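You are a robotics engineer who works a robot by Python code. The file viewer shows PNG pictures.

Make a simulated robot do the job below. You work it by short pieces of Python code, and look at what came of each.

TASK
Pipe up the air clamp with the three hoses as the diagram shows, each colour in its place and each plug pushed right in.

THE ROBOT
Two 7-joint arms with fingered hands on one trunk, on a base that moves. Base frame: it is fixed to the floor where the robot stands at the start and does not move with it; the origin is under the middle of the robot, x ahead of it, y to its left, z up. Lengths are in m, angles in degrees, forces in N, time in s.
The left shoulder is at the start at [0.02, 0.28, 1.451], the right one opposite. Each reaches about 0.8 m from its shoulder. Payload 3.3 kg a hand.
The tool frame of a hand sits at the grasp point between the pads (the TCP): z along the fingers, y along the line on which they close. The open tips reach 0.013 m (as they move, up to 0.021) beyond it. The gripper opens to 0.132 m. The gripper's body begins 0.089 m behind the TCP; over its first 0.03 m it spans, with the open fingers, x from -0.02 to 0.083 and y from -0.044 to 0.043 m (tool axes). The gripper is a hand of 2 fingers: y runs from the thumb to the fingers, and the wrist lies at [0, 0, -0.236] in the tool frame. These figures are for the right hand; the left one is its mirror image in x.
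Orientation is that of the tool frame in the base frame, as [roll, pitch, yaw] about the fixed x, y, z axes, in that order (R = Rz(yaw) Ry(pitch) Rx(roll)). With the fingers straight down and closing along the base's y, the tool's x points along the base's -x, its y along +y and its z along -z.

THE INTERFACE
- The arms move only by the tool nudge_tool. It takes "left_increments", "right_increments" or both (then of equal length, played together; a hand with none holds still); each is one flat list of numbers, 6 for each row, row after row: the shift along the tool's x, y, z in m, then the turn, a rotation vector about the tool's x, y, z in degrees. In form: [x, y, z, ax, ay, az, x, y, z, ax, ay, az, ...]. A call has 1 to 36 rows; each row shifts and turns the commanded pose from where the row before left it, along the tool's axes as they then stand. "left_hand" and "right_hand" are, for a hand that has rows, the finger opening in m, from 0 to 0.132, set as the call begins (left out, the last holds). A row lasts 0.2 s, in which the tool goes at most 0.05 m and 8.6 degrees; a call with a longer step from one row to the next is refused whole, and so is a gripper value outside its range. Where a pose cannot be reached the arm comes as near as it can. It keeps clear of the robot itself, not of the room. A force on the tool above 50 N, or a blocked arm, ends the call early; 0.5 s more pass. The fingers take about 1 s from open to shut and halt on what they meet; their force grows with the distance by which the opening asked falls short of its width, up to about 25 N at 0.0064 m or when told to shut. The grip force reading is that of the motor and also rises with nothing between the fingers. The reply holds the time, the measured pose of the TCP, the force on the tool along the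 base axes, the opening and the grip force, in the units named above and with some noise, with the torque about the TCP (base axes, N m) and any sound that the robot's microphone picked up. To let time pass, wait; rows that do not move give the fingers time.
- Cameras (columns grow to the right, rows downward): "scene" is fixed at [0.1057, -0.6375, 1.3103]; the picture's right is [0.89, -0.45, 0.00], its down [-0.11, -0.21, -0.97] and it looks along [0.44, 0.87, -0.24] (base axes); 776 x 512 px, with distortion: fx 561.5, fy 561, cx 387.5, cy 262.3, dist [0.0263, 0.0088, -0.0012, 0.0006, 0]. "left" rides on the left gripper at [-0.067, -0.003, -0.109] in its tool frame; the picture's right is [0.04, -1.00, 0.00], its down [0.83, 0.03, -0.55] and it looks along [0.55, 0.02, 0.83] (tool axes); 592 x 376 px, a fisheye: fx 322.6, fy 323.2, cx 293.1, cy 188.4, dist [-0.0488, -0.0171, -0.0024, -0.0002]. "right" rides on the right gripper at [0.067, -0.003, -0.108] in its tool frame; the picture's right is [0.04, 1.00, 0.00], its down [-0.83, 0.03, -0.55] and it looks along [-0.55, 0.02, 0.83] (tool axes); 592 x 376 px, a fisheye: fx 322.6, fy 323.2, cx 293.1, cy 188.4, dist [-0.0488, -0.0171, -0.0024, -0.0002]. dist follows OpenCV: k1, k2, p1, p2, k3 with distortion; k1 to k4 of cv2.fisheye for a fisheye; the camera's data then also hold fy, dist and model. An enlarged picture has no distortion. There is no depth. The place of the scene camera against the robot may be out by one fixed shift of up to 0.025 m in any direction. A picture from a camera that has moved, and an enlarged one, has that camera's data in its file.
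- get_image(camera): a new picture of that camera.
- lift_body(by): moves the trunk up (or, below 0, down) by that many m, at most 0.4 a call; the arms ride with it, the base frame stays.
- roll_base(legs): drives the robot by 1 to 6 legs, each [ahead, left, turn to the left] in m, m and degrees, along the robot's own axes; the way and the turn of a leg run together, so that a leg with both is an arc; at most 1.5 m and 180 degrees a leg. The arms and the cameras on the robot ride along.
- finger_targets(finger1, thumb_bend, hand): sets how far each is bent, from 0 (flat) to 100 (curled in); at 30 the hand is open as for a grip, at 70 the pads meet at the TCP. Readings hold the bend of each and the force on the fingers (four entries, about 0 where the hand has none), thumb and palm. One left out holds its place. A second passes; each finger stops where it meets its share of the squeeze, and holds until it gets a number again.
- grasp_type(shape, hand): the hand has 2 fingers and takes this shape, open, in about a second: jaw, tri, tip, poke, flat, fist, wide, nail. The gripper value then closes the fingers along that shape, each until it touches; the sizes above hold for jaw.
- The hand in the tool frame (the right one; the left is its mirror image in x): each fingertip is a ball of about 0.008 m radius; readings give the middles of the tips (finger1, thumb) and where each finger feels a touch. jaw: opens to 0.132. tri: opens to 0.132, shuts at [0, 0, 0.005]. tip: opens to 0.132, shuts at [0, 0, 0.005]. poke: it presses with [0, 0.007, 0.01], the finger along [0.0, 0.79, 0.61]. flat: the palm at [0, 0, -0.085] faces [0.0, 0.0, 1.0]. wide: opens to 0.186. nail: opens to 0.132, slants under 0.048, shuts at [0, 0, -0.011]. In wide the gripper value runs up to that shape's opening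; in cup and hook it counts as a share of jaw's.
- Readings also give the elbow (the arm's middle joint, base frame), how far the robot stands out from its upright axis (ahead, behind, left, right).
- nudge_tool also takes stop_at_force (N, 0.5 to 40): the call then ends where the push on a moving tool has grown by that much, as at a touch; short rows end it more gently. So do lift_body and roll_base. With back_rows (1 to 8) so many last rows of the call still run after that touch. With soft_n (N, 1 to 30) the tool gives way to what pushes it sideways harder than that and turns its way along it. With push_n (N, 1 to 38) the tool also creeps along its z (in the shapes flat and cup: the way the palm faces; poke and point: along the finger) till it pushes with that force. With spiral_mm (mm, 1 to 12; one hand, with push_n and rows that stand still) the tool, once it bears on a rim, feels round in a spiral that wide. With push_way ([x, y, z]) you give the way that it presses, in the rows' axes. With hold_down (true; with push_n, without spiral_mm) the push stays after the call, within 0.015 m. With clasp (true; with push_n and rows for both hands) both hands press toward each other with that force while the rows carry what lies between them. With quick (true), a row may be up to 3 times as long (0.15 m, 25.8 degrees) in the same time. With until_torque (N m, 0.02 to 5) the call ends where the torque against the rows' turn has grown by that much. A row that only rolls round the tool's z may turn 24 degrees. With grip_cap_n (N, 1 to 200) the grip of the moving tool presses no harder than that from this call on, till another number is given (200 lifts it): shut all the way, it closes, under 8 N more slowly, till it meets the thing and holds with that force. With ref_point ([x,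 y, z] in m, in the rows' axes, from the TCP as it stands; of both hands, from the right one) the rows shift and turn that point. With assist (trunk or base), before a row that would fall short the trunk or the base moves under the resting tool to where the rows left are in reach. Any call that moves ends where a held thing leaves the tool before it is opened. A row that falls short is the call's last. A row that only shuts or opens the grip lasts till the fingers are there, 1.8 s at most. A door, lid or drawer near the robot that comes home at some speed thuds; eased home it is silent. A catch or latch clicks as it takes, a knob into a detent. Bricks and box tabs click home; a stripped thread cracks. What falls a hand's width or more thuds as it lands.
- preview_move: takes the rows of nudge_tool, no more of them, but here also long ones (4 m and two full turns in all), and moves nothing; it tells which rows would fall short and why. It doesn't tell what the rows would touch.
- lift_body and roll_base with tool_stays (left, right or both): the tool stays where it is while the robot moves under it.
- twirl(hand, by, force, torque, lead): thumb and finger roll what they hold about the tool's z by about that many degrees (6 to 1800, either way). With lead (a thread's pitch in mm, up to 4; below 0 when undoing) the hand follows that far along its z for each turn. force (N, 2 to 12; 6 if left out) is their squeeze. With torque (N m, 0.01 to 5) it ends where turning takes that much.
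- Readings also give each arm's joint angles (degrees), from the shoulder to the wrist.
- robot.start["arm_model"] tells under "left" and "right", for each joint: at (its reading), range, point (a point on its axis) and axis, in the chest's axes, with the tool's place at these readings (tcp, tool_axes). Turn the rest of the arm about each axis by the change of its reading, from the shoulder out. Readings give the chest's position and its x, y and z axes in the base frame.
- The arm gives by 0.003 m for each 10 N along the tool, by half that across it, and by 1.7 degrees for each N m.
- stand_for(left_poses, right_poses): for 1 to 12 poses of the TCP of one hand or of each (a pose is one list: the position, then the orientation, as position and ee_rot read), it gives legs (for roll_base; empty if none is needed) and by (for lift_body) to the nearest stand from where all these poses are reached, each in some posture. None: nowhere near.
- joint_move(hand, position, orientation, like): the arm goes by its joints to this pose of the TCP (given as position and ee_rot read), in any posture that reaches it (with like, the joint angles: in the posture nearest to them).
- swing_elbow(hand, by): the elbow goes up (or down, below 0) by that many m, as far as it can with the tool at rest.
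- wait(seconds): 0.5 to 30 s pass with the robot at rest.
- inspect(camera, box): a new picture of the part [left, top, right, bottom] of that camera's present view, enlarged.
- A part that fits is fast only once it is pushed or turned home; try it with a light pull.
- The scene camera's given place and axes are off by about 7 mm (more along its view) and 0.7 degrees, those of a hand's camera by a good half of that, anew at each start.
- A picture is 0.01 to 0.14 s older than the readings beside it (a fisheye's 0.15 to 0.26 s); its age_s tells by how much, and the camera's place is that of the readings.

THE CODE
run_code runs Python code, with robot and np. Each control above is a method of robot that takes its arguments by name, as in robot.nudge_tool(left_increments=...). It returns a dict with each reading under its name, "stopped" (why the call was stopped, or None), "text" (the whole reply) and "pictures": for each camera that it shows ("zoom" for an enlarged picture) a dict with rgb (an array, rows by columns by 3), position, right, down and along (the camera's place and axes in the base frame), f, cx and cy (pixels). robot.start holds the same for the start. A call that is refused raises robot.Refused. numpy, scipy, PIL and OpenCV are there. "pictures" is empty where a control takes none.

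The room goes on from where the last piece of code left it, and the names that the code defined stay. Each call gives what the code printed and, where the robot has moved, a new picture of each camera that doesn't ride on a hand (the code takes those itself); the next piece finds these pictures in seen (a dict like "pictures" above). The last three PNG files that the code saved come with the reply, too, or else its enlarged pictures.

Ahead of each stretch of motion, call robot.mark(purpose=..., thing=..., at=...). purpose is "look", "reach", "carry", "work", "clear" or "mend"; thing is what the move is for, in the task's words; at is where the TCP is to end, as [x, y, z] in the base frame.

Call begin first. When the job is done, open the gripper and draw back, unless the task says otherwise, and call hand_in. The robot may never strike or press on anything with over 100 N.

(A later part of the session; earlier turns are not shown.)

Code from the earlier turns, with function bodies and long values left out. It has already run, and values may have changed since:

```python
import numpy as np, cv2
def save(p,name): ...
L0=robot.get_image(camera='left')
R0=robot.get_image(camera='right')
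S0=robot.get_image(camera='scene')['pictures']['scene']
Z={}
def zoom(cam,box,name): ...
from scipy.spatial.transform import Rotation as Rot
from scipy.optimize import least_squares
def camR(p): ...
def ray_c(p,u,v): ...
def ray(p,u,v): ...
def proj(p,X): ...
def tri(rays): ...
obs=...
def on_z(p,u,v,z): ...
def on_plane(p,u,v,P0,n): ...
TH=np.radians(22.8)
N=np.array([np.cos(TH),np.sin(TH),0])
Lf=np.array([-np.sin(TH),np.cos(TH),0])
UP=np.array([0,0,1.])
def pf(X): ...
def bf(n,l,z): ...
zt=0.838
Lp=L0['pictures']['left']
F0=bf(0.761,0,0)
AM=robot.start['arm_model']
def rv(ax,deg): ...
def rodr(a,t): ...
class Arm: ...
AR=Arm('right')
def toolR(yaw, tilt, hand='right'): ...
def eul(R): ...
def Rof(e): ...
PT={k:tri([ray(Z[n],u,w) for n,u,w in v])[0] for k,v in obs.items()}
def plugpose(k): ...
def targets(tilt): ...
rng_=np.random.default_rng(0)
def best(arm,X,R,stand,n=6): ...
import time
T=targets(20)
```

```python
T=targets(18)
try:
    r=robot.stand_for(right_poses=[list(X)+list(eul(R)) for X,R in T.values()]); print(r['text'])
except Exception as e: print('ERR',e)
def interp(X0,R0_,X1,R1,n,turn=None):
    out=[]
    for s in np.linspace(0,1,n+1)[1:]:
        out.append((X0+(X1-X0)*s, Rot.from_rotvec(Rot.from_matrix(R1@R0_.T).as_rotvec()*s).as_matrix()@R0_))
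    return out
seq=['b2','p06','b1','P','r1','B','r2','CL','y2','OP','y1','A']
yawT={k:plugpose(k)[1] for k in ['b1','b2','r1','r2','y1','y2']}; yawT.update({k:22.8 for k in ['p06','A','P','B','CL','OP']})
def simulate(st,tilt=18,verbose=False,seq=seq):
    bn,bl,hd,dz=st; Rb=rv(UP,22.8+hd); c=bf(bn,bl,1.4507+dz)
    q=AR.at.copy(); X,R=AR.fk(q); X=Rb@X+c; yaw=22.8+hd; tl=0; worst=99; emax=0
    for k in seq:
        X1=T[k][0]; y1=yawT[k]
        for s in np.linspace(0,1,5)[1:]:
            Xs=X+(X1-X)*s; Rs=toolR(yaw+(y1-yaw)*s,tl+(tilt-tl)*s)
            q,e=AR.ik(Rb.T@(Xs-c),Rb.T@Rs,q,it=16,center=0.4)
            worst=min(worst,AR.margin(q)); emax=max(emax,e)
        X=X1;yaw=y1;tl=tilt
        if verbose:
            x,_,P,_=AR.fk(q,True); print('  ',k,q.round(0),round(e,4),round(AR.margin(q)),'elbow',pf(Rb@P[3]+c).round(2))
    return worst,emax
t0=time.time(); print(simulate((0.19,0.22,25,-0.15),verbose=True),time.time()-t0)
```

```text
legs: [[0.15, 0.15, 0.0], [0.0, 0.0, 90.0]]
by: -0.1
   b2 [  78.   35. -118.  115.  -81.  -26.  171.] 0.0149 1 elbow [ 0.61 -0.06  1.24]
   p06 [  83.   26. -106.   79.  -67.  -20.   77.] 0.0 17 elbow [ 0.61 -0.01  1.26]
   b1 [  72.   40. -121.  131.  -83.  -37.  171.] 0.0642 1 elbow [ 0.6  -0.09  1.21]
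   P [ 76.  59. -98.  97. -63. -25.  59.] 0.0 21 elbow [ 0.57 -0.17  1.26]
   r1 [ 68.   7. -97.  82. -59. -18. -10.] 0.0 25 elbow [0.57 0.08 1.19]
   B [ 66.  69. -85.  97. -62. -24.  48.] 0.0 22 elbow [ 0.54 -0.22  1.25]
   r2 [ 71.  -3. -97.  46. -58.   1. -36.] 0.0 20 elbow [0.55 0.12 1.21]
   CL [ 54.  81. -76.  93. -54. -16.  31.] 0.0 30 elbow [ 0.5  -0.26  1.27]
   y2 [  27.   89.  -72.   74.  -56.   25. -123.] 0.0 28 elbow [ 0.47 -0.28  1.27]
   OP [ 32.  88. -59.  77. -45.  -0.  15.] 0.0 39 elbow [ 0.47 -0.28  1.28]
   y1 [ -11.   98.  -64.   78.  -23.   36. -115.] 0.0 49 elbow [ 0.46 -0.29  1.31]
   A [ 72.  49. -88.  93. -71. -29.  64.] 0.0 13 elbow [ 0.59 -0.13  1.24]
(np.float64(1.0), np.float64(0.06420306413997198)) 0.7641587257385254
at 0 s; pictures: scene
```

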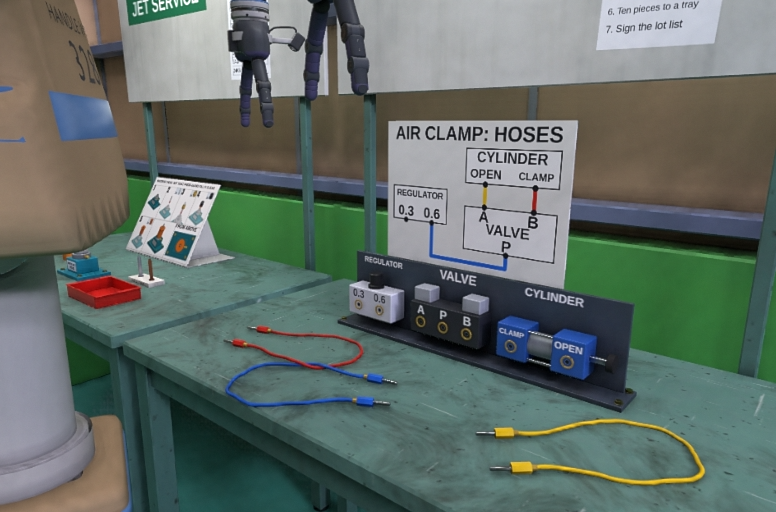

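```python
import itertools,os
print(os.cpu_count())
def simulate(st,tilts,seq,verbose=False,arm=AR,hand='right',q0=None,yaw0=0):
    bn,bl,hd,dz=st; Rb=rv(UP,22.8+hd); c=bf(bn,bl,1.4507+dz)
    q=(arm.at if q0 is None else q0).copy(); X,R=arm.fk(q); X=Rb@X+c; yaw=22.8+hd+yaw0; tl=0; worst=99; emax=0; per={}
    for k in seq:
        X1=T[k][0]; y1=yawT[k]; tilt=tilts.get(k,15)
        ns=4
        for s in np.linspace(0,1,ns+1)[1:]:
            Xs=X+(X1-X)*s; Rs=toolR(yaw+(y1-yaw)*s,tl+(tilt-tl)*s,hand)
            q,e=arm.ik(Rb.T@(Xs-c),Rb.T@Rs,q,it=14,center=0.4)
        per[k]=(arm.margin(q) if e<0.002 else -1000*e)
        X=X1;yaw=y1;tl=tilt
        if verbose:
            x,_,P,_=arm.fk(q,True); print('  ',k,q.round(0),round(e,4),round(arm.margin(q)),'elbow',pf(Rb@P[3]+c).round(2),'wrist r',np.hypot(*P[5][:2]).round(2))
    return per
res=[]
t0=time.time()
tl={'b1':10,'b2':10,'P':10,'p06':10}
for bn,bl,hd,dz in itertools.product([0.12,0.19],[0.1,0.2,0.3],[10,25,45],[-0.08,-0.2]):
    per=simulate((bn,bl,hd,dz),tl,seq); res.append((min(per.values()),(bn,bl,hd,dz),{k:int(v) for k,v in per.items()}))
res.sort(key=lambda a:-a[0])
for r in res[:14]: print(round(r[0]),r[1],r[2])
print(time.time()-t0)
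```

```text
2
22 (0.12, 0.2, 45, -0.08) {'b2': 24, 'p06': 22, 'b1': 23, 'P': 29, 'r1': 29, 'B': 44, 'r2': 28, 'CL': 55, 'y2': 54, 'OP': 56, 'y1': 36, 'A': 24}
22 (0.19, 0.3, 25, -0.08) {'b2': 24, 'p06': 21, 'b1': 24, 'P': 25, 'r1': 27, 'B': 34, 'r2': 26, 'CL': 40, 'y2': 37, 'OP': 23, 'y1': 32, 'A': 24}
10 (0.19, 0.2, 45, -0.08) {'b2': 10, 'p06': 19, 'b1': 13, 'P': 33, 'r1': 27, 'B': 38, 'r2': 26, 'CL': 46, 'y2': 46, 'OP': 50, 'y1': 34, 'A': 22}
8 (0.19, 0.3, 10, -0.2) {'b2': 10, 'p06': 16, 'b1': 7, 'P': 16, 'r1': 23, 'B': 17, 'r2': 12, 'CL': 18, 'y2': 14, 'OP': 19, 'y1': 11, 'A': 13}
6 (0.12, 0.3, 25, -0.2) {'b2': 9, 'p06': 15, 'b1': 6, 'P': 14, 'r1': 23, 'B': 17, 'r2': 22, 'CL': 18, 'y2': 7, 'OP': 6, 'y1': 14, 'A': 12}
-7 (0.12, 0.2, 25, -0.2) {'b2': 9, 'p06': 16, 'b1': 4, 'P': 15, 'r1': 24, 'B': 16, 'r2': -6, 'CL': 17, 'y2': 9, 'OP': 16, 'y1': 20, 'A': 10}
-10 (0.19, 0.3, 45, -0.08) {'b2': 24, 'p06': 24, 'b1': 19, 'P': 45, 'r1': 25, 'B': 46, 'r2': 23, 'CL': 50, 'y2': 22, 'OP': 13, 'y1': -10, 'A': 12}
-11 (0.19, 0.2, 25, -0.08) {'b2': 14, 'p06': 21, 'b1': 9, 'P': 24, 'r1': 19, 'B': 26, 'r2': -10, 'CL': 37, 'y2': 41, 'OP': 38, 'y1': 55, 'A': 14}
-15 (0.19, 0.3, 25, -0.2) {'b2': 7, 'p06': 14, 'b1': -14, 'P': 12, 'r1': 22, 'B': 16, 'r2': 22, 'CL': 21, 'y2': 20, 'OP': 18, 'y1': 44, 'A': 7}
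-16 (0.19, 0.3, 10, -0.08) {'b2': 19, 'p06': 13, 'b1': 17, 'P': 25, 'r1': 22, 'B': 27, 'r2': -15, 'CL': 31, 'y2': 2, 'OP': -13, 'y1': 6, 'A': 22}
-22 (0.12, 0.3, 25, -0.08) {'b2': 24, 'p06': 24, 'b1': 26, 'P': 25, 'r1': 29, 'B': 30, 'r2': 16, 'CL': 20, 'y2': -11, 'OP': -21, 'y1': -14, 'A': 26}
-23 (0.12, 0.2, 45, -0.2) {'b2': 5, 'p06': 12, 'b1': -23, 'P': 9, 'r1': 22, 'B': 20, 'r2': 21, 'CL': 35, 'y2': 38, 'OP': 36, 'y1': 19, 'A': 4}
-30 (0.12, 0.3, 45, -0.08) {'b2': 34, 'p06': 25, 'b1': 25, 'P': 41, 'r1': 27, 'B': 55, 'r2': 24, 'CL': 56, 'y2': -10, 'OP': -16, 'y1': -29, 'A': 12}
-36 (0.19, 0.1, 45, -0.08) {'b2': -5, 'p06': 19, 'b1': -36, 'P': 24, 'r1': 25, 'B': 31, 'r2': 1, 'CL': 38, 'y2': 47, 'OP': 47, 'y1': 43, 'A': 13}
16.925851106643677
at 0 s; pictures: none, as the robot has not moved
```

```python
for u,v in [(408,278),(512,250),(195,345),(238,338),(270,367),(55,222),(110,330)]: print((u,v),on_z(Lp,u,v,0),pf(on_z(Lp,u,v,0)))
print('leg',pf(on_plane(Z['sT'],362,500,bf(0.39,0,0),N)),pf(on_plane(Z['sT'],340,240,bf(0.39,0,0),N)))
tl={'b1':15,'b2':15,'P':15,'p06':15}
for st in [(0.14,0.23,40,-0.08),(0.15,0.25,37,-0.07),(0.13,0.22,42,-0.05)]:
    print(st); simulate(st,tl,seq,verbose=True)
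for k,(a,b) in {'red':('rRB',[(305,345),(270,362),(230,372),(190,392),(160,407),(145,440),(140,462),(155,483),(180,488),(215,478),(250,452),(285,419),(320,398)]),'blue':('rRB',[(51,412),(75,380),(100,335),(128,288),(160,275),(190,266),(212,282),(227,320),(222,352),(195,383),(160,413),(120,432),(90,451)]),'yel':('rY',[(224,184),(210,222),(160,280),(115,306),(85,350),(63,430),(80,470),(165,523),(240,530),(312,488),(345,410),(350,310),(378,248)])}.items():
    P=np.array([on_z(Z[a],u,v,0.842) for u,v in b]); print(k,np.linalg.norm(np.diff(P,axis=0),axis=1).sum()); print(np.array([pf(p)[:2] for p in P]).round(2).tolist())
```

```text
(408, 278) [-1.3585 -0.444   0.    ] [-1.4244  0.1171  0.    ]
(512, 250) [-1.2087 -1.3764  0.    ] [-1.6477 -0.8005  0.    ]
(195, 345) [-2.3419  1.3924  0.    ] [-1.6193  2.1911  0.    ]
(238, 338) [-2.1322  0.9179  0.    ] [-1.6099  1.6724  0.    ]
(270, 367) [-2.7873  0.6923  0.    ] [-2.3013  1.7183  0.    ]
(55, 222) [-0.7797  2.1992  0.    ] [0.1335 2.3295 0.    ]
(110, 330) [-2.302  2.415 -0.   ] [-1.1863  3.1184 -0.    ]
leg [0.39   0.5275 0.4288] [0.39   0.5137 0.7366]
(0.14, 0.23, 40, -0.08)
   b2 [  53.   59. -102.  107.  -66.  -37.  153.] 0.0 18 elbow [ 0.59 -0.07  1.26] wrist r 0.43
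   p06 [ 65.  48. -91.  76. -60. -25.  64.] 0.0 24 elbow [ 0.61 -0.    1.28] wrist r 0.55
   b1 [ 31.  65. -89. 120. -67. -53. 155.] 0.0 17 elbow [ 0.55 -0.12  1.24] wrist r 0.38
   P [ 41.  75. -73.  88. -49. -21.  45.] 0.0 35 elbow [ 0.57 -0.14  1.3 ] wrist r 0.59
   r1 [ 52.  25. -84.  81. -56. -27. -21.] 0.0 28 elbow [0.56 0.09 1.2 ] wrist r 0.39
   B [ 29.  81. -65.  86. -42. -15.  39.] 0.0 42 elbow [ 0.55 -0.17  1.32] wrist r 0.62
   r2 [ 59.  16. -83.  48. -57. -10. -45.] 0.0 27 elbow [0.56 0.14 1.23] wrist r 0.49
   CL [ 15.  89. -65.  78. -27.  -1.  34.] 0.0 57 elbow [ 0.54 -0.19  1.34] wrist r 0.67
   y2 [ -5.  84. -84.  60.  -2.  39. -95.] 0.0 58 elbow [ 0.52 -0.2   1.31] wrist r 0.71
   OP [ -6.  87. -59.  57. -14.  20.  31.] 0.0 55 elbow [ 0.53 -0.19  1.33] wrist r 0.74
   y1 [ -18.   75. -106.   43.   43.   39.  -68.] 0.0 41 elbow [ 0.48 -0.21  1.28] wrist r 0.72
   A [ 37.  65. -58.  85. -60. -30.  47.] 0.0 24 elbow [ 0.57 -0.11  1.26] wrist r 0.57
(0.15, 0.25, 37, -0.07)
   b2 [  52.   58. -103.  105.  -63.  -38.  148.] 0.0 21 elbow [ 0.58 -0.07  1.27] wrist r 0.43
   p06 [ 63.  46. -90.  75. -59. -26.  60.] 0.0 25 elbow [0.6  0.   1.28] wrist r 0.54
   b1 [ 26.  65. -84. 118. -63. -54. 146.] 0.0 21 elbow [ 0.54 -0.13  1.25] wrist r 0.38
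   P [ 39.  72. -71.  85. -48. -22.  41.] 0.0 36 elbow [ 0.56 -0.13  1.3 ] wrist r 0.59
   r1 [ 50.  24. -84.  81. -55. -28. -25.] 0.0 29 elbow [0.56 0.09 1.2 ] wrist r 0.38
   B [ 28.  78. -63.  83. -42. -16.  35.] 0.0 42 elbow [ 0.54 -0.16  1.31] wrist r 0.62
   r2 [ 57.  14. -82.  48. -56. -11. -48.] 0.0 28 elbow [0.56 0.14 1.23] wrist r 0.47
   CL [ 15.  85. -62.  74. -30.  -0.  28.] 0.0 54 elbow [ 0.53 -0.18  1.33] wrist r 0.67
   y2 [   3.   80.  -87.   52.  -10.   42. -102.] 0.0 50 elbow [ 0.51 -0.19  1.3 ] wrist r 0.72
   OP [ -5.  80. -43.  46. -30.  20.  12.] 0.0 44 elbow [ 0.51 -0.18  1.31] wrist r 0.75
   y1 [-20.  73. -92.  38.  29.  47. -80.] 0.0 36 elbow [ 0.46 -0.21  1.28] wrist r 0.73
   A [ 34.  62. -54.  83. -59. -31.  41.] 0.0 25 elbow [ 0.56 -0.1   1.26] wrist r 0.57
(0.13, 0.22, 42, -0.05)
   b2 [  47.   58. -100.  100.  -60.  -37.  147.] 0.0 24 elbow [ 0.58 -0.07  1.28] wrist r 0.44
   p06 [ 58.  46. -86.  68. -56. -26.  58.] 0.0 28 elbow [0.6  0.01 1.29] wrist r 0.56
   b1 [ 17.  63. -75. 112. -61. -54. 143.] 0.0 23 elbow [ 0.54 -0.13  1.25] wrist r 0.39
   P [ 33.  71. -66.  81. -45. -21.  42.] 0.0 39 elbow [ 0.56 -0.13  1.31] wrist r 0.6
   r1 [ 47.  24. -80.  73. -52. -27. -30.] 0.0 32 elbow [0.55 0.09 1.22] wrist r 0.4
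   B [ 19.  77. -58.  80. -39. -15.  36.] 0.0 45 elbow [ 0.55 -0.16  1.32] wrist r 0.62
   r2 [ 56.  10. -81.  31. -53.  -6. -55.] 0.0 29 elbow [0.53 0.17 1.24] wrist r 0.5
   CL [  5.  83. -56.  72. -26.  -0.  32.] 0.0 58 elbow [ 0.54 -0.18  1.35] wrist r 0.67
   y2 [ -4.  77. -89.  50.   3.  42. -90.] 0.0 48 elbow [ 0.51 -0.19  1.31] wrist r 0.71
   OP [-12.  79. -46.  47. -21.  21.  22.] 0.0 45 elbow [ 0.52 -0.19  1.32] wrist r 0.74
   y1 [-25.  67. -90.  32.  35.  45. -73.] 0.0 30 elbow [ 0.46 -0.21  1.27] wrist r 0.71
   A [ 31.  62. -54.  79. -54. -30.  41.] 0.0 30 elbow [ 0.57 -0.1   1.28] wrist r 0.58
red 0.6031255009018892
[[0.51, 0.34], [0.52, 0.3], [0.52, 0.25], [0.52, 0.19], [0.53, 0.15], [0.58, 0.13], [0.61, 0.12], [0.66, 0.14], [0.68, 0.18], [0.68, 0.23], [0.66, 0.28], [0.62, 0.33], [0.6, 0.37]]
blue 0.6010899538178082
[[0.48, -0.0], [0.45, 0.04], [0.4, 0.08], [0.36, 0.12], [0.36, 0.16], [0.36, 0.2], [0.39, 0.22], [0.44, 0.24], [0.48, 0.24], [0.51, 0.2], [0.54, 0.15], [0.55, 0.09], [0.57, 0.04]]
yel 0.598464632503654
[[0.51, -0.34], [0.53, -0.36], [0.55, -0.4], [0.56, -0.43], [0.58, -0.46], [0.63, -0.51], [0.66, -0.51], [0.72, -0.48], [0.74, -0.44], [0.73, -0.38], [0.68, -0.34], [0.61, -0.31], [0.58, -0.28]]
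at 0 s; pictures: none, as the robot has not moved
```

```python
ST=(0.15,0.25,37,-0.07)
goal=bf(ST[0],ST[1],0); goalh=22.8+ST[2]
def arc_to(r,frac=1.0):
    x,y,h=r['robot x, y, heading']; th=goalh-h
    d=rv(UP,-(h+th/2))@(goal-np.array([x,y,0])); k=np.sinc(np.radians(th/2)/np.pi)
    return [float(d[0]/k*frac),float(d[1]/k*frac),float(th*frac)]
robot.mark(purpose='reach',thing='blue hose plug',at=[0.518,0.238,0.852])
leg=arc_to(robot.start,0.65); print(leg)
r=robot.roll_base(legs=[leg]); print(r['text'])
R1=robot.get_image(camera='right'); save(R1['pictures']['right'],'r1.png')
```

```text
[0.12374069089202795, 0.15643898947825183, 38.675000000000004]
time_s: 2.9
left_position: [0.1283, 0.6569, 1.3254]
left_ee_rot: [-179.9, -0.1, -141.0]
left_ft_force: [-0.3, -0.1, 0.2]
left_wrist_torque: [0.0, -0.02, 0.03]
left_gripper_width: 0.1319
left_gripper_force: 0.0
left_shape: jaw
left_bend: [30.0, 30.0]
left_finger forces: [0.0, 0.1, 0.0, 0.0, 0.0, 0.0]
left_fingertips: [[0.0003, 0.0728, 0.005], [-0.0006, -0.0753, 0.0053]]
left_joint angles: [-27.3, 143.9, 40.2, 113.9, -66.4, 40.6, -115.4]
left_elbow: [-0.0855, 0.623, 1.661]
right_position: [0.3422, 0.3967, 1.3603]
right_ee_rot: [-179.9, -0.1, -141.2]
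right_ft_force: [0.2, -0.4, 0.2]
right_wrist_torque: [-0.01, 0.03, 0.01]
right_gripper_width: 0.1318
right_gripper_force: 0.1
right_shape: jaw
right_bend: [30.0, 30.0]
right_finger forces: [0.0, 0.0, 0.0, 0.0, 0.0, 0.0]
right_fingertips: [[0.0001, 0.0743, 0.0051], [0.0005, -0.0742, 0.0045]]
right_joint angles: [133.9, -12.0, -103.1, 71.5, -83.8, 47.6, 81.0]
right_elbow: [0.365, 0.1798, 1.64]
trunk travel left (down, up): [-0.732, 0.029]
robot x, y, heading: [0.0615, 0.1881, 39.0]
stands out: [0.434, 0.297, 0.513, 0.339]
chest position: [0.0682, 0.1925, 1.4504]
chest axes: [[0.779, 0.627, -0.0034], [-0.627, 0.779, -0.0018], [0.0015, 0.0035, 1.0]]
at 3 s; pictures: scene, r1.png
```

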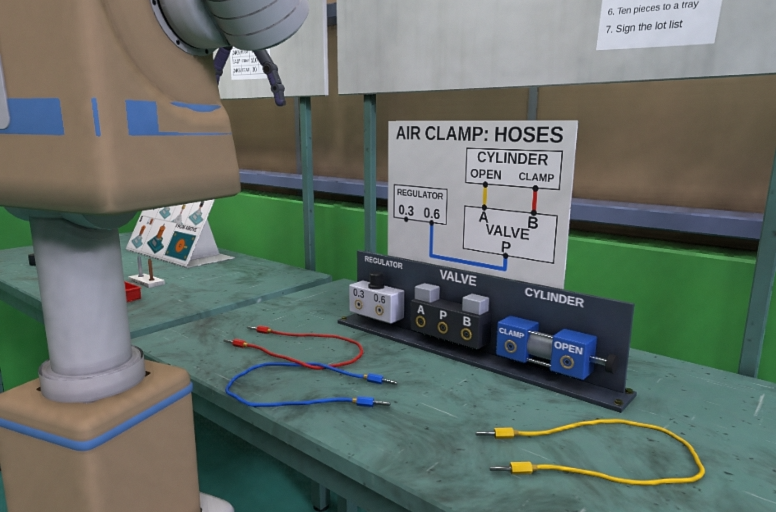

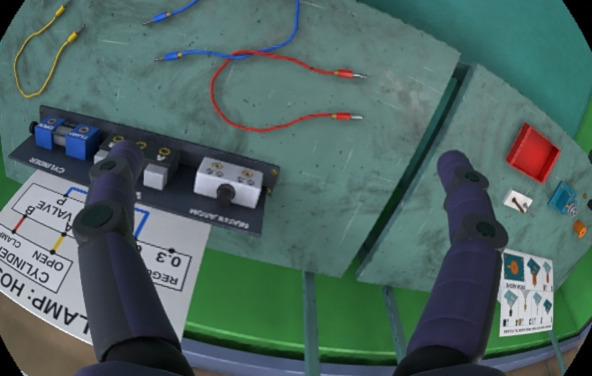

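```python
zoom('right',[150,130,290,230],'r1P')
zoom('right',[130,0,250,80],'r1B')
zoom('right',[300,45,390,140],'r1R')
```

```text
r1P {'position': array([0.2926, 0.3554, 1.4704]), 'right': array([-0.6584,  0.7527, -0.0028]), 'down': array([0.6266, 0.5501, 0.5522]), 'along': array([ 0.4171,  0.3618, -0.8338]), 'f': 1238.4, 'cx': 604.0, 'cy': 331.8, 'age_s': 0.17, 'rgb': (592, 592, 3)}
r1B {'position': array([0.2926, 0.3554, 1.4704]), 'right': array([-0.6584,  0.7527, -0.0028]), 'down': array([0.6266, 0.5501, 0.5522]), 'along': array([ 0.4171,  0.3618, -0.8338]), 'f': 1100.6, 'cx': 746.7, 'cy': 921.0, 'age_s': 0.17, 'rgb': (592, 592, 3)}
r1R {'position': array([0.2926, 0.3554, 1.4704]), 'right': array([-0.6584,  0.7527, -0.0028]), 'down': array([0.6266, 0.5501, 0.5522]), 'along': array([ 0.4171,  0.3618, -0.8338]), 'f': 1690.1, 'cx': -9.3, 'cy': 847.0, 'age_s': 0.17, 'rgb': (592, 592, 3)}
at 3 s; pictures: r1P.png, r1B.png, r1R.png
```

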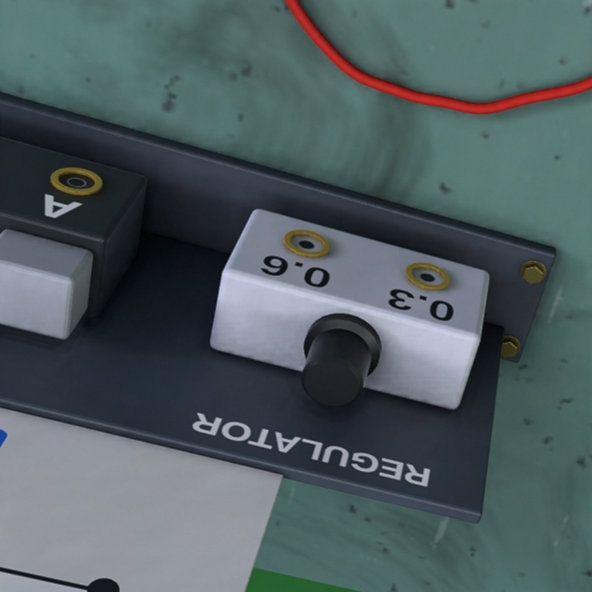

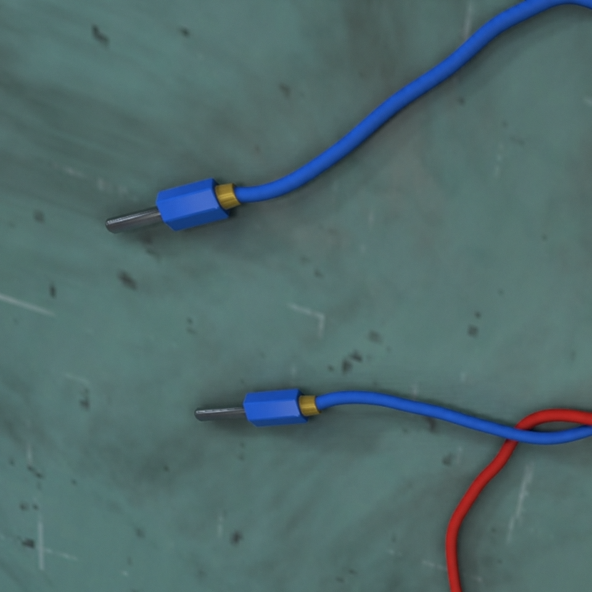

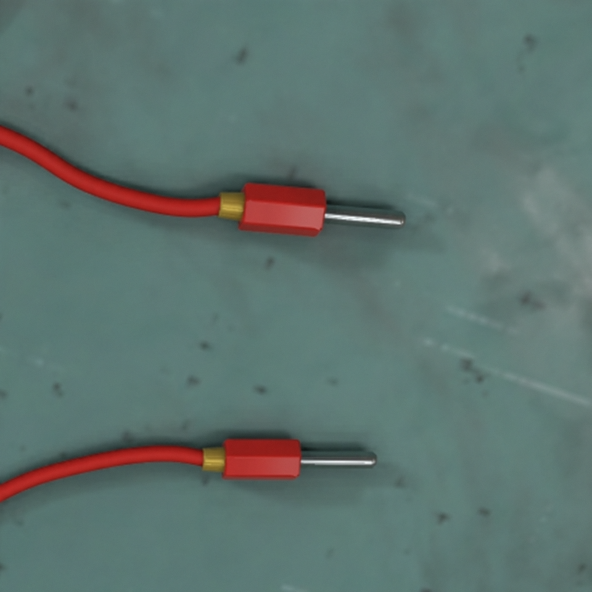

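```python
obs['p06']=[('sA',215,268),('r1P',307,244)]
obs['p03'].append(('r1P',428,277)); obs['A'].append(('r1P',76,182)); obs['A'].append(('rFi',130,505)); obs['boltL'].append(('r1P',533,272))
obs['b1tip'].append(('r1B',106,226)); obs['b1rear'].append(('r1B',236,195)); obs['b2tip'].append(('r1B',195,415)); obs['b2rear'].append(('r1B',316,404))
obs['r1tip'].append(('r1R',406,219)); obs['r1rear'].append(('r1R',220,205)); obs['r2tip'].append(('r1R',377,459)); obs['r2rear'].append(('r1R',203,459))
leg=arc_to(r); print(leg)
r=robot.roll_base(legs=[leg]); print(r['stopped'])
r=robot.lift_body(by=-0.07); print(r['text'])
R2=robot.get_image(camera='right'); save(R2['pictures']['right'],'r2.png')
```

```text
[0.06356986276800812, 0.08110387866256047, 20.799999999999997]
None
time_s: 6.5
left_position: [-0.0631, 0.7462, 1.2556]
left_ee_rot: [-179.9, -0.2, -120.1]
left_ft_force: [0.8, -0.3, 0.0]
left_wrist_torque: [-0.04, 0.03, -0.02]
left_gripper_width: 0.1319
left_gripper_force: 0.1
left_shape: jaw
left_bend: [30.0, 30.0]
left_finger forces: [0.0, 0.0, 0.1, 0.0, 0.0, 0.0]
left_fingertips: [[0.0003, 0.0728, 0.005], [-0.0006, -0.0753, 0.0053]]
left_joint angles: [-24.5, 146.4, 34.7, 114.6, -60.6, 41.7, -114.1]
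left_elbow: [-0.2525, 0.628, 1.6036]
right_position: [0.2301, 0.5799, 1.2913]
right_ee_rot: [-179.9, -0.1, -120.2]
right_ft_force: [-0.3, 0.0, 0.0]
right_wrist_torque: [0.0, 0.01, -0.02]
right_gripper_width: 0.1318
right_gripper_force: 0.1
right_shape: jaw
right_bend: [30.0, 30.0]
right_finger forces: [0.0, 0.0, 0.0, 0.0, 0.0, 0.0]
right_fingertips: [[0.0001, 0.0743, 0.0051], [0.0005, -0.0742, 0.0045]]
right_joint angles: [133.9, -12.0, -103.2, 71.7, -83.5, 47.7, 81.2]
right_elbow: [0.3255, 0.384, 1.5703]
trunk travel left (down, up): [-0.662, 0.099]
robot x, y, heading: [0.045, 0.2877, 59.8]
stands out: [0.433, 0.304, 0.503, 0.34]
chest position: [0.0474, 0.2911, 1.3813]
chest axes: [[0.5028, 0.8644, -0.0044], [-0.8644, 0.5028, -0.0016], [0.0009, 0.0046, 1.0]]
at 6 s; pictures: scene, r2.png
```

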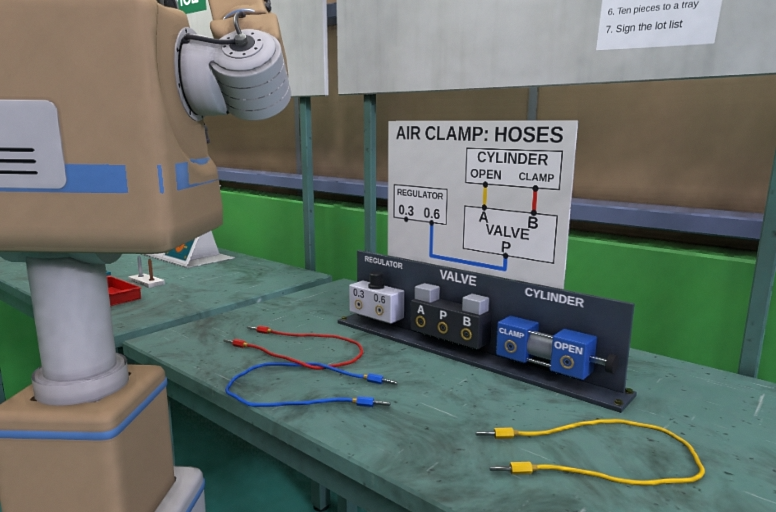

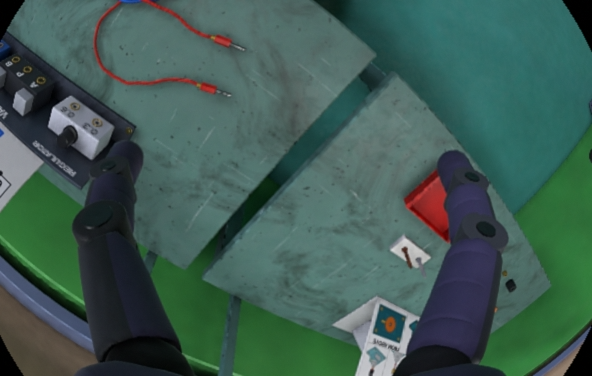

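```python
zoom('right',[5,55,145,165],'r2P')
zoom('right',[180,20,265,110],'r2R')
```

```text
r2P {'position': array([0.1991, 0.5229, 1.401 ]), 'right': array([-0.884 ,  0.4674, -0.001 ]), 'down': array([0.3895, 0.7379, 0.5511]), 'along': array([ 0.2583,  0.4868, -0.8344]), 'f': 507.5, 'cx': 846.7, 'cy': 511.5, 'age_s': 0.155, 'rgb': (592, 592, 3)}
r2R {'position': array([0.1991, 0.5229, 1.401 ]), 'right': array([-0.884 ,  0.4674, -0.001 ]), 'down': array([0.3895, 0.7379, 0.5511]), 'along': array([ 0.2583,  0.4868, -0.8344]), 'f': 1588.8, 'cx': 699.0, 'cy': 987.2, 'age_s': 0.155, 'rgb': (592, 592, 3)}
at 6 s; pictures: r2P.png, r2R.png
```

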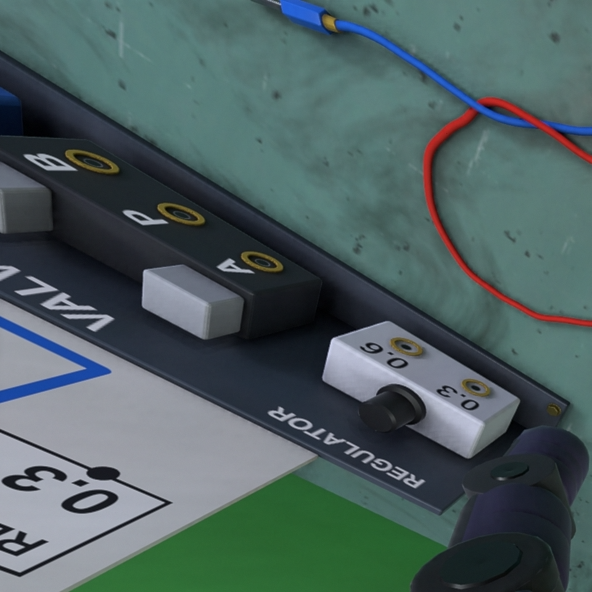

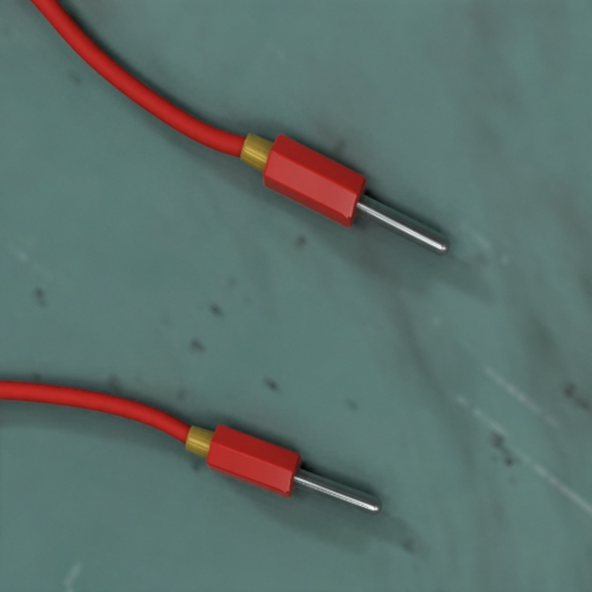

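```python
obs['p06'].append(('r2P',407,347)); obs['p03'].append(('r2P',476,388)); obs['A'].append(('r2P',262,261)); obs['P'].append(('r2P',180,214)); obs['B'].append(('r2P',91,162)); obs['boltL'].append(('r2P',554,410))
obs['b2rear'].append(('r2P',335,25))
obs['r1tip'].append(('r2R',447,248)); obs['r1rear'].append(('r2R',244,146)); obs['r2tip'].append(('r2R',381,507)); obs['r2rear'].append(('r2R',188,437))
obs['y1tip'].append(('rY2',221,167)); obs['y1rear'].append(('rY2',143,347)); obs['y2tip'].append(('rY2',497,288)); obs['y2rear'].append(('rY2',407,457))
def pose(r,h='right'): return np.array(r[h+'_position']),Rof(r[h+'_ee_rot'])
known=[] # (view,u,v,X,sigma)
for h,i,u,v in [('right',0,430,364),('right',1,619,337),('left',0,175,474),('left',1,263,473)]:
    X,R=pose(robot.start,h); known.append(('sH',u,v,X+R@np.array(robot.start[h+'_fingertips'][i]),0.001))
sil=[] # (view, tool pose, tip in tool, pts)
X,R=pose(robot.start)
sil.append(('rTh',X+R@np.array(robot.start['right_fingertips'][1]),[(262,141),(300,146),(350,158),(400,192),(425,228),(435,265),(432,300)],1))
sil.append(('rFi',X+R@np.array(robot.start['right_fingertips'][0]),[(125,290),(126,260),(145,222),(185,193),(230,178),(285,173)],0))
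def camkey(n): return {'s':'scene','r':'right','l':'left'}[n[0]]
def viewkey(n): return tuple(np.round(Z[n]['position'],3))
CAL={'scene':np.zeros(6),'right':np.zeros(6),'left':np.zeros(6)}
def corr(p,c,e=None):
    Rc=camR(p); u,_,vt=np.linalg.svd(Rc); Rc=u@vt
    if e is not None: c=c+e
    return np.array(p['position'])+Rc@c[:3], Rc@Rot.from_rotvec(c[3:]).as_matrix()
def cp(p,cam=None):
    if cam is None: cam='scene' if abs(p['position'][1]+0.6375)<1e-3 else 'right'
    o,Rc=corr(p,CAL[cam]); q=dict(p); q['position']=o; q['right'],q['down'],q['along']=Rc.T; return q
def BA(verbose=True):
    names=list(obs); cams=list(CAL)
    views=sorted({viewkey(n) for v in obs.values() for n,_,_ in v if n[0]!='s'}|{viewkey(s[0]) for s in sil})
    P0=np.array([PT[k] if k in PT else (tri([ray(Z[n],u,w) for n,u,w in obs[k]])[0]) for k in names])
    x0=np.r_[np.concatenate([CAL[c] for c in cams]),np.zeros(6*len(views)),0.0085,0.0085,P0.ravel()]
    RC={(n,u,w):ray_c(Z[n],u,w) for v in obs.values() for n,u,w in v}
    nv=len(views); lab=[]
    def f(x,lab=None):
        C={c:x[6*i:6*i+6] for i,c in enumerate(cams)}; E={v:x[18+6*i:24+6*i] for i,v in enumerate(views)}
        rad=x[18+6*nv:20+6*nv]; P=x[20+6*nv:].reshape(-1,3); out=[]; cache={}
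        def cam(n):
            k=viewkey(n)
            if k not in cache: cache[k]=corr(Z[n],C[camkey(n)],E.get(k))
            return cache[k]
        for k,X in zip(names,P):
            for n,u,w in obs[k]:
                o,Rc=cam(n); y=Rc.T@(X-o); d=np.linalg.norm(y); e=(y/d-RC[(n,u,w)])*d
                s=max(0.00025,d*0.0006); out+=list(e/s)
                if lab is not None: lab.append((k,n,round(np.linalg.norm(e)*1000,2)))
        for n,u,w,X,s in known:
            o,Rc=cam(n); y=Rc.T@(X-o); d=np.linalg.norm(y); e=(y/d-ray_c(Z[n],u,w))*d; out+=list(e/s)
            if lab is not None: lab.append(('known',n,round(np.linalg.norm(e)*1000,2)))
        for n,X,pts,i in sil:
            o,Rc=cam(n); y=Rc.T@(X-o)
            for u,w in pts:
                e=np.linalg.norm(np.cross(y,ray_c(Z[n],u,w)))-rad[i]; out.append(e/0.001)
                if lab is not None: lab.append(('sil',n,round(e*1000,2)))
        out+=list((rad-0.0085)/0.0005)
        out+=list(C['scene'][:3]/0.012)+list(C['scene'][3:]/0.009)
        for c in ['right','left']: out+=list(C[c][:3]/0.003)+list(C[c][3:]/0.005)
        for v in views: out+=list(E[v][:3]/0.0005)+list(E[v][3:]/0.001)
        return np.array(out)
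    s=least_squares(f,x0,loss='soft_l1',f_scale=2,x_scale=0.001); x=s.x
    for i,c in enumerate(cams): CAL[c]=x[6*i:6*i+6]
    for k,X in zip(names,x[20+6*nv:].reshape(-1,3)): PT[k]=X
    f(x,lab)
    if verbose:
        print('cost',s.cost,'rad',x[18+6*nv:20+6*nv])
        for c in cams: print(c,CAL[c][:3]*1000,np.degrees(CAL[c][3:]))
        for i,v in enumerate(views): print(v,(x[18+6*i:21+6*i]*1000).round(2),np.degrees(x[21+6*i:24+6*i]).round(3))
        print([l for l in lab if abs(l[2])>0.8])
        for k in names: print(k,PT[k],pf(PT[k]))
BA()
```

```text
cost 48.09133779094128 rad [0.0084 0.0086]
scene [ -9.2467 -12.7968   4.97  ] [-0.0662  0.406  -0.1681]
right [0.5921 2.3513 0.3569] [-0.0725 -0.0484  0.4993]
left [-0.4917 -0.5157  2.0937] [-0.1191 -0.0893 -0.035 ]
(np.float64(0.199), np.float64(0.523), np.float64(1.401)) [ 0.02  0.36 -0.28] [-0.042 -0.053  0.002]
(np.float64(0.281), np.float64(-0.012), np.float64(1.469)) [-0.2   0.38 -0.15] [-0.023  0.033 -0.018]
(np.float64(0.293), np.float64(0.355), np.float64(1.47)) [ 0.19 -0.83  0.48] [0.07  0.014 0.032]
(np.float64(0.41), np.float64(0.325), np.float64(1.436)) [-0.01 -0.01  0.05] [-0.005 -0.004 -0.001]
[('y2tip', 'sY', np.float64(0.9)), ('r1tip', 'r1R', np.float64(0.82)), ('r2rear', 'rRB', np.float64(0.9)), ('b1tip', 'sRB', np.float64(1.14)), ('b1tip', 'rRB', np.float64(1.46)), ('b1rear', 'sRB', np.float64(0.87)), ('b2tip', 'sRB', np.float64(1.24)), ('b2tip', 'rRB', np.float64(1.43)), ('b2rear', 'sRB', np.float64(1.05))]
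p03 [0.6059 0.5062 0.9142] [0.7547 0.2318 0.9142]
A [0.675  0.3401 0.9147] [0.754  0.052  0.9147]
P [0.697  0.2877 0.9152] [ 0.754  -0.0048  0.9152]
B [0.7186 0.2357 0.9155] [ 0.7538 -0.0612  0.9155]
CL [0.7559 0.1457 0.9153] [ 0.7533 -0.1586  0.9153]
OP [0.7976 0.0445 0.9163] [ 0.7525 -0.268   0.9163]
y1tip [ 0.537  -0.085   0.8622] [ 0.4621 -0.2864  0.8622]
y1rear [ 0.5968 -0.1111  0.8622] [ 0.5071 -0.3337  0.8622]
y2tip [ 0.5731 -0.0032  0.8621] [ 0.5271 -0.225   0.8621]
y2rear [ 0.6329 -0.0298  0.8619] [ 0.5719 -0.2727  0.8619]
r1tip [0.3072 0.5609 0.8575] [0.5006 0.3981 0.8575]
r1rear [0.3453 0.5077 0.8601] [0.5151 0.3342 0.8601]
r2tip [0.3721 0.6182 0.8582] [0.5826 0.4257 0.8582]
r2rear [0.4146 0.5684 0.8592] [0.6025 0.3633 0.8592]
b1tip [0.4981 0.1388 0.8602] [ 0.513  -0.0651  0.8602]
b1rear [0.4471 0.1801 0.8611] [ 0.4819 -0.0072  0.8611]
b2tip [0.5479 0.2064 0.8587] [ 0.5851 -0.022   0.8587]
b2rear [0.5022 0.2516 0.8637] [0.5605 0.0374 0.8637]
boltR [ 0.8399 -0.0342  0.8684] [ 0.761  -0.357   0.8684]
boltL [0.592  0.563  0.8648] [0.7639 0.2896 0.8648]
p06 [0.6305 0.4473 0.914 ] [0.7546 0.168  0.914 ]
at 6 s; pictures: none, as the robot has not moved
```

```python
from scipy.interpolate import CubicSpline, PchipInterpolator
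STATE={'r':r}
def cur(): return pose(STATE['r'])
def yt(R):
    f=-R[:,0]; yaw=np.degrees(np.arctan2(R[1,1],R[0,1]))-90
    yaw=(yaw+120)%360-120
    return yaw, np.degrees(np.arcsin(f[2]))
def rows_from(poses,X=None,R=None):
    if X is None: X,R=cur()
    out=[]
    for X1,R1 in poses:
        out+=list(R.T@(X1-X))+list(Rot.from_matrix(R.T@R1).as_rotvec(degrees=True)); X,R=X1,R1
    return [float(v) for v in out]
def path(wps,vmax=0.04,wmax=7.0,nmin=3):
    """wps: list of (X,yaw,tilt). smooth path from the present pose, eased at both ends"""
    X0,R0_=cur(); y0,t0=yt(R0_)
    Q=np.array([list(X0)+[y0,t0]]+[list(w[0])+[w[1],w[2]] for w in wps])
    res0=Rot.from_matrix(toolR(y0,t0).T@R0_).as_rotvec()
    seg=np.maximum(np.linalg.norm(np.diff(Q[:,:3],axis=0),axis=1)/vmax,np.linalg.norm(np.diff(Q[:,3:],axis=0),axis=1)/wmax)+1e-6
    s=np.r_[0,np.cumsum(seg)]; sp=PchipInterpolator(s,Q) if len(s)>2 else (lambda t: Q[0]+np.outer(t/s[-1],Q[1]-Q[0]))
    ss=np.linspace(0,s[-1],600); D=sp(ss)
    c=np.r_[0,np.cumsum(np.maximum(np.linalg.norm(np.diff(D[:,:3],axis=0),axis=1)/vmax,np.linalg.norm(np.diff(D[:,3:],axis=0),axis=1)/wmax)+1e-9)]
    n=max(nmin,int(np.ceil(c[-1]))+1)
    while True:
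        w=np.minimum(1,np.minimum((np.arange(n)+0.7)/2.2,(n-1-np.arange(n)+0.5)/2.8))
        if w.sum()>=c[-1]: break
        n+=1
    u=np.cumsum(w)/w.sum(); P=sp(np.interp(u*c[-1],c,ss))
    return [(p[:3],toolR(p[3],p[4])@Rot.from_rotvec(res0*(1-ui)).as_matrix()) for p,ui in zip(P,u)]
def show(r):
    X,R=pose(r); y,t=yt(R)
    print('t',r['time_s'],'stopped:',r['stopped'],'| X',X,'pf',pf(X),'yaw %.2f tilt %.2f roll %.2f'%(y,t,np.degrees(np.arcsin(R[2,1]))))
    F=np.array(r['right_ft_force']); print('  F(n,l,z)',pf(F).round(1),'T',r['right_wrist_torque'],'w',r['right_gripper_width'],'gf',r['right_gripper_force'],'ff',r['right_finger forces'],'tips',r['right_fingertips'])
    print('  q',r['right_joint angles'],'elbow',pf(np.array(r['right_elbow'])).round(3),'chest',r['chest position'])
    base=set(k+':' for k in robot.start.keys())
    for ln in r['text'].split('\n'):
        if not any(ln.startswith(b) for b in base) or 'sound' in ln.lower(): print('  >>',ln)
def run(poses,quiet=False,**kw):
    rows=rows_from(poses); r=robot.nudge_tool(right_increments=rows,**kw); STATE['r']=r
    if not quiet: show(r)
    return r
def prev(poses): print(len(poses),robot.preview_move(right_increments=rows_from(poses))['text'])
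TILT=15
def plug(k,back=0.0455):
    d=PT[k+'tip']-PT[k+'rear']; d[2]=0; L=np.linalg.norm(d); d/=L
    c=(PT[k+'tip']+PT[k+'rear'])/2-d*(back-0.0325)
    return c,(np.degrees(np.arctan2(d[1],d[0]))+120)%360-120,L
c,yw,L_=plug('b2'); print(c,yw,L_)
Rg=toolR(yw,TILT); H=c-Rg[:,2]*0.085
X0,_=cur()
pp=path([((X0+H)/2+np.array([0.03,0,0.0]),(60+yw)/2,8),(H,yw,TILT)])
prev(pp)
```

```text
[0.5158 0.2382 0.8612] -44.672256520361856 0.06428359562724843
18 right hand would fall short: row 12, 13, 14 (row 12: joint 3, 7 at its end (1 is at the shoulder); short by 0.008 m and 2.0 degrees; another posture of the arm reaches the last pose; with assist the robot looks for a place from which the rows are in reach)
right fingertips at the last pose, as now bent (base frame): [[0.553, 0.305, 0.939], [0.449, 0.2, 0.938]]
at 6 s; pictures: scene
```

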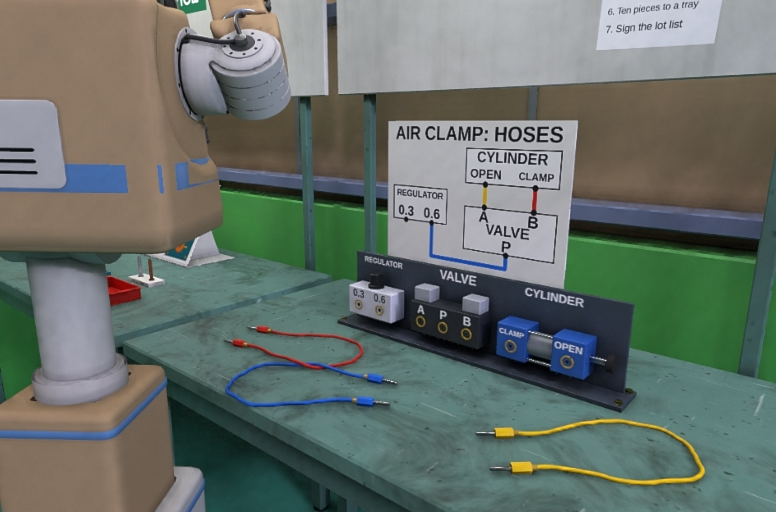

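```python
for off,ym,tm in [((0.03,0,-0.03),25,6),((0.06,0.02,-0.04),30,8),((0.0,0,-0.05),35,8),((0.08,0.04,0),30,10)]:
    pp=path([((X0+H)/2+np.array(off),ym,tm),(H,yw,TILT)]); print(off,ym,tm); prev(pp)
```

```text
(0.03, 0, -0.03) 25 6
21 right hand would fall short: row 20 (row 20: joint 5, 7 at its end (1 is at the shoulder); short by 0.007 m and 4.0 degrees; another posture of the arm reaches the last pose; with assist the robot looks for a place from which the rows are in reach)
right fingertips at the last pose, as now bent (base frame): [[0.553, 0.305, 0.938], [0.449, 0.2, 0.938]]
(0.06, 0.02, -0.04) 30 8
22 right hand would fall short: row 21 (row 21: joint 5, 7 at its end (1 is at the shoulder); short by 0.007 m and 4.0 degrees; another posture of the arm reaches the last pose; with assist the robot looks for a place from which the rows are in reach)
right fingertips at the last pose, as now bent (base frame): [[0.553, 0.305, 0.939], [0.449, 0.2, 0.939]]
(0.0, 0, -0.05) 35 8
22 right hand would fall short: row 20 (row 20: joint 5, 7 at its end (1 is at the shoulder); short by 0.004 m and 3.0 degrees; another posture of the arm reaches the last pose; with assist the robot looks for a place from which the rows are in reach)
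right fingertips at the last pose, as now bent (base frame): [[0.553, 0.305, 0.939], [0.449, 0.199, 0.939]]
(0.08, 0.04, 0) 30 10
21 right hand would fall short: row 19, 21 (row 19: joint 5, 7 at its end (1 is at the shoulder); short by 0.006 m and 2.0 degrees; another posture of the arm reaches the last pose; with assist the robot looks for a place from which the rows are in reach)
right fingertips at the last pose, as now bent (base frame): [[0.553, 0.305, 0.938], [0.449, 0.199, 0.938]]
at 6 s; pictures: scene
```

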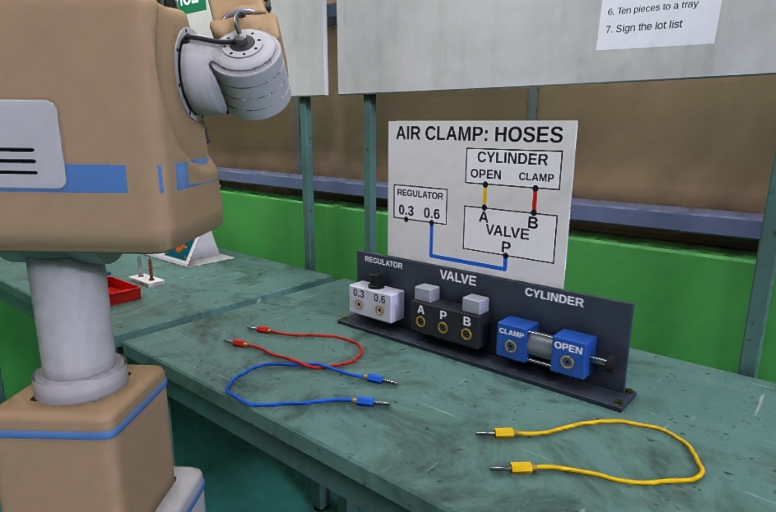

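```python
def chest(r=None):
    r=r or STATE['r']; Rc=np.array(r['chest axes']).T; u,_,vt=np.linalg.svd(Rc); return np.array(r['chest position']),u@vt
def myik(X,R,q0,center=0.4,it=60):
    c,Rc=chest(); return AR.ik(Rc.T@(X-c),Rc.T@R,q0,it=it,center=center)
def myfk(q):
    c,Rc=chest(); x,R,P,_=AR.fk(q,True); return Rc@x+c,Rc@R,(Rc@P.T).T+c
q0=np.array(STATE['r']['right_joint angles']); print(myfk(q0)[0],cur()[0])
qh,e=myik(H,Rg,[52,58,-103,105,-63,-38,148]); print(qh,e,AR.margin(qh))
qg,e=myik(c,Rg,qh); print(qg,e,AR.margin(qg))
for s in np.linspace(0,1,9):
    x,R,P=myfk(q0+(qh-q0)*s); print(pf(x).round(3),np.round(yt(R),0),'elb',pf(P[3]).round(2),'wr',pf(P[5]).round(2))
```

```text
[0.2293 0.5758 1.2924] [0.2301 0.5799 1.2913]
[  69.0835   59.0765 -106.1506  125.4236  -83.      -30.3448  171.    ] 0.015741152377476343 1.0
[ 41.8407  59.1839 -86.7997 107.1195 -72.1783 -41.2418 151.0672] 3.3546159181245594e-16 11.821717748945389
[0.435 0.442 1.292] [60. -0.] elb [0.45 0.23 1.57] wr [0.43 0.44 1.53]
[0.49  0.421 1.251] [47.  0.] elb [0.5  0.21 1.55] wr [0.49 0.42 1.49]
[0.536 0.39  1.201] [33.  0.] elb [0.55 0.19 1.51] wr [0.53 0.4  1.44]
[0.571 0.35  1.146] [20.  1.] elb [0.59 0.16 1.47] wr [0.57 0.36 1.38]
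[0.593 0.299 1.09 ] [7. 3.] elb [0.61 0.13 1.43] wr [0.58 0.32 1.33]
[0.601 0.241 1.038] [-5.  5.] elb [0.63 0.08 1.39] wr [0.59 0.27 1.27]
[0.598 0.177 0.994] [-18.   8.] elb [0.63 0.04 1.35] wr [0.58 0.21 1.23]
[0.583 0.109 0.961] [-30.  11.] elb [ 0.62 -0.01  1.33] wr [0.57 0.15 1.19]
[0.56  0.041 0.942] [-41.  14.] elb [ 0.61 -0.06  1.31] wr [0.54 0.09 1.17]
at 6 s; pictures: none, as the robot has not moved
```

```python
def manifold(X,R,q0,dz=0):
    c,Rc=chest(); Xc=Rc.T@(X-c-UP*dz);Rt=Rc.T@R
    big=Arm('right'); big.rng=big.rng+np.array([-40,40])
    q,e=big.ik(Xc,Rt,q0); out=[]
    if e>1e-3: return []
    for sg in (1,-1):
        qq=q.copy(); pv=None
        for i in range(45):
            x,R_,P,A=big.fk(qq,True); J=np.vstack([np.cross(A,x-P).T,0.25*A.T]); nv=np.linalg.svd(J)[2][-1]
            if pv is None: nv=nv*sg*np.sign(nv[2])
            elif nv@pv<0: nv=-nv
            pv=nv; qq,e=big.ik(Xc,Rt,qq+nv*5,it=8)
            if e>1e-3: break
            out.append((AR.margin(qq),qq.copy(),Rc@P[3]+c))
    return out
def bestq(X,R,q0,dz=0):
    m=manifold(X,R,q0,dz)
    return max(m,key=lambda a:a[0]) if m else (-99,None,np.zeros(3))
for k in ['b2','b1']:
  for tilt in (8,15):
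    for dz in (0,0.03):
      ck,yk,_=plug(k); Rk=toolR(yk,tilt)
      for up in (0,0.07):
        m,q,el=bestq(ck-Rk[:,2]*up,Rk,[30,60,-80,110,-65,-50,145],dz); print(k,tilt,dz,up,round(m),q.round(0),pf(el).round(2))
```

```text
b2 8 0 0 29 [  53.   66. -104.  109.  -54.  -34.  143.] [ 0.58 -0.11  1.29]
b2 8 0 0.07 15 [  70.   69. -110.  124.  -68.  -30.  157.] [ 0.59 -0.11  1.32]
b2 8 0.03 0 34 [  47.   63. -101.  103.  -49.  -34.  138.] [ 0.57 -0.1   1.27]
b2 8 0.03 0.07 20 [  60.   67. -104.  118.  -64.  -33.  152.] [ 0.58 -0.11  1.3 ]
b2 15 0 0 18 [  54.   58. -104.  108.  -66.  -38.  154.] [ 0.59 -0.07  1.27]
b2 15 0 0.07 0 [  62.   59. -100.  123.  -84.  -33.  172.] [ 0.6  -0.07  1.29]
b2 15 0.03 0 26 [-18.  11.  17. 104. -40. -89.  41.] [ 0.33 -0.06  1.1 ]
b2 15 0.03 0.07 5 [  59.   57. -102.  116.  -78.  -36.  167.] [ 0.59 -0.06  1.28]
b1 8 0 0 24 [-17.  66. -33. 120. -59. -51. 122.] [ 0.49 -0.18  1.25]
b1 8 0 0.07 6 [ 14.  75. -60. 138. -77. -46. 154.] [ 0.54 -0.16  1.29]
b1 8 0.03 0 31 [-22.  60. -28. 113. -53. -53. 109.] [ 0.46 -0.18  1.23]
b1 8 0.03 0.07 14 [  1.  72. -50. 130. -70. -50. 142.] [ 0.52 -0.17  1.27]
b1 15 0 0 21 [ 34.  64. -95. 121. -63. -55. 151.] [ 0.55 -0.12  1.25]
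b1 15 0 0.07 -17 [  87.   35. -162.  138.  -47.  -49.  189.] [0.63 0.04 1.34]
b1 15 0.03 0 30 [ 28.  63. -93. 114. -53. -55. 140.] [ 0.54 -0.12  1.24]
b1 15 0.03 0.07 -4 [ 39.  60. -94. 130. -86. -53. 176.] [ 0.56 -0.1   1.25]
at 6 s; pictures: none, as the robot has not moved
```

```python
TILT=8
Rg=toolR(yw,TILT); H=c+UP*0.065
for off,ym,tm in [((0.03,0,-0.03),20,2),((0.04,0,-0.05),25,0)]:
    pp=path([((X0+H)/2+np.array(off),ym,tm),(H,yw,TILT)]); print(off,ym,tm); prev(pp)
print(bestq(H,Rg,[30,60,-80,110,-65,-50,145]))
```

```text
(0.03, 0, -0.03) 20 2
20 every row is in reach
right fingertips at the last pose, as now bent (base frame): [[0.568, 0.29, 0.921], [0.464, 0.185, 0.921]]
(0.04, 0, -0.05) 25 0
21 every row is in reach
right fingertips at the last pose, as now bent (base frame): [[0.568, 0.29, 0.921], [0.464, 0.184, 0.921]]
(np.float64(18.0919018158109), array([  71.6764,   70.5058, -113.5913,  122.7517,  -64.7702,  -29.9702,  153.9081]), array([0.5844, 0.1223, 1.3294]))
at 6 s; pictures: scene
```

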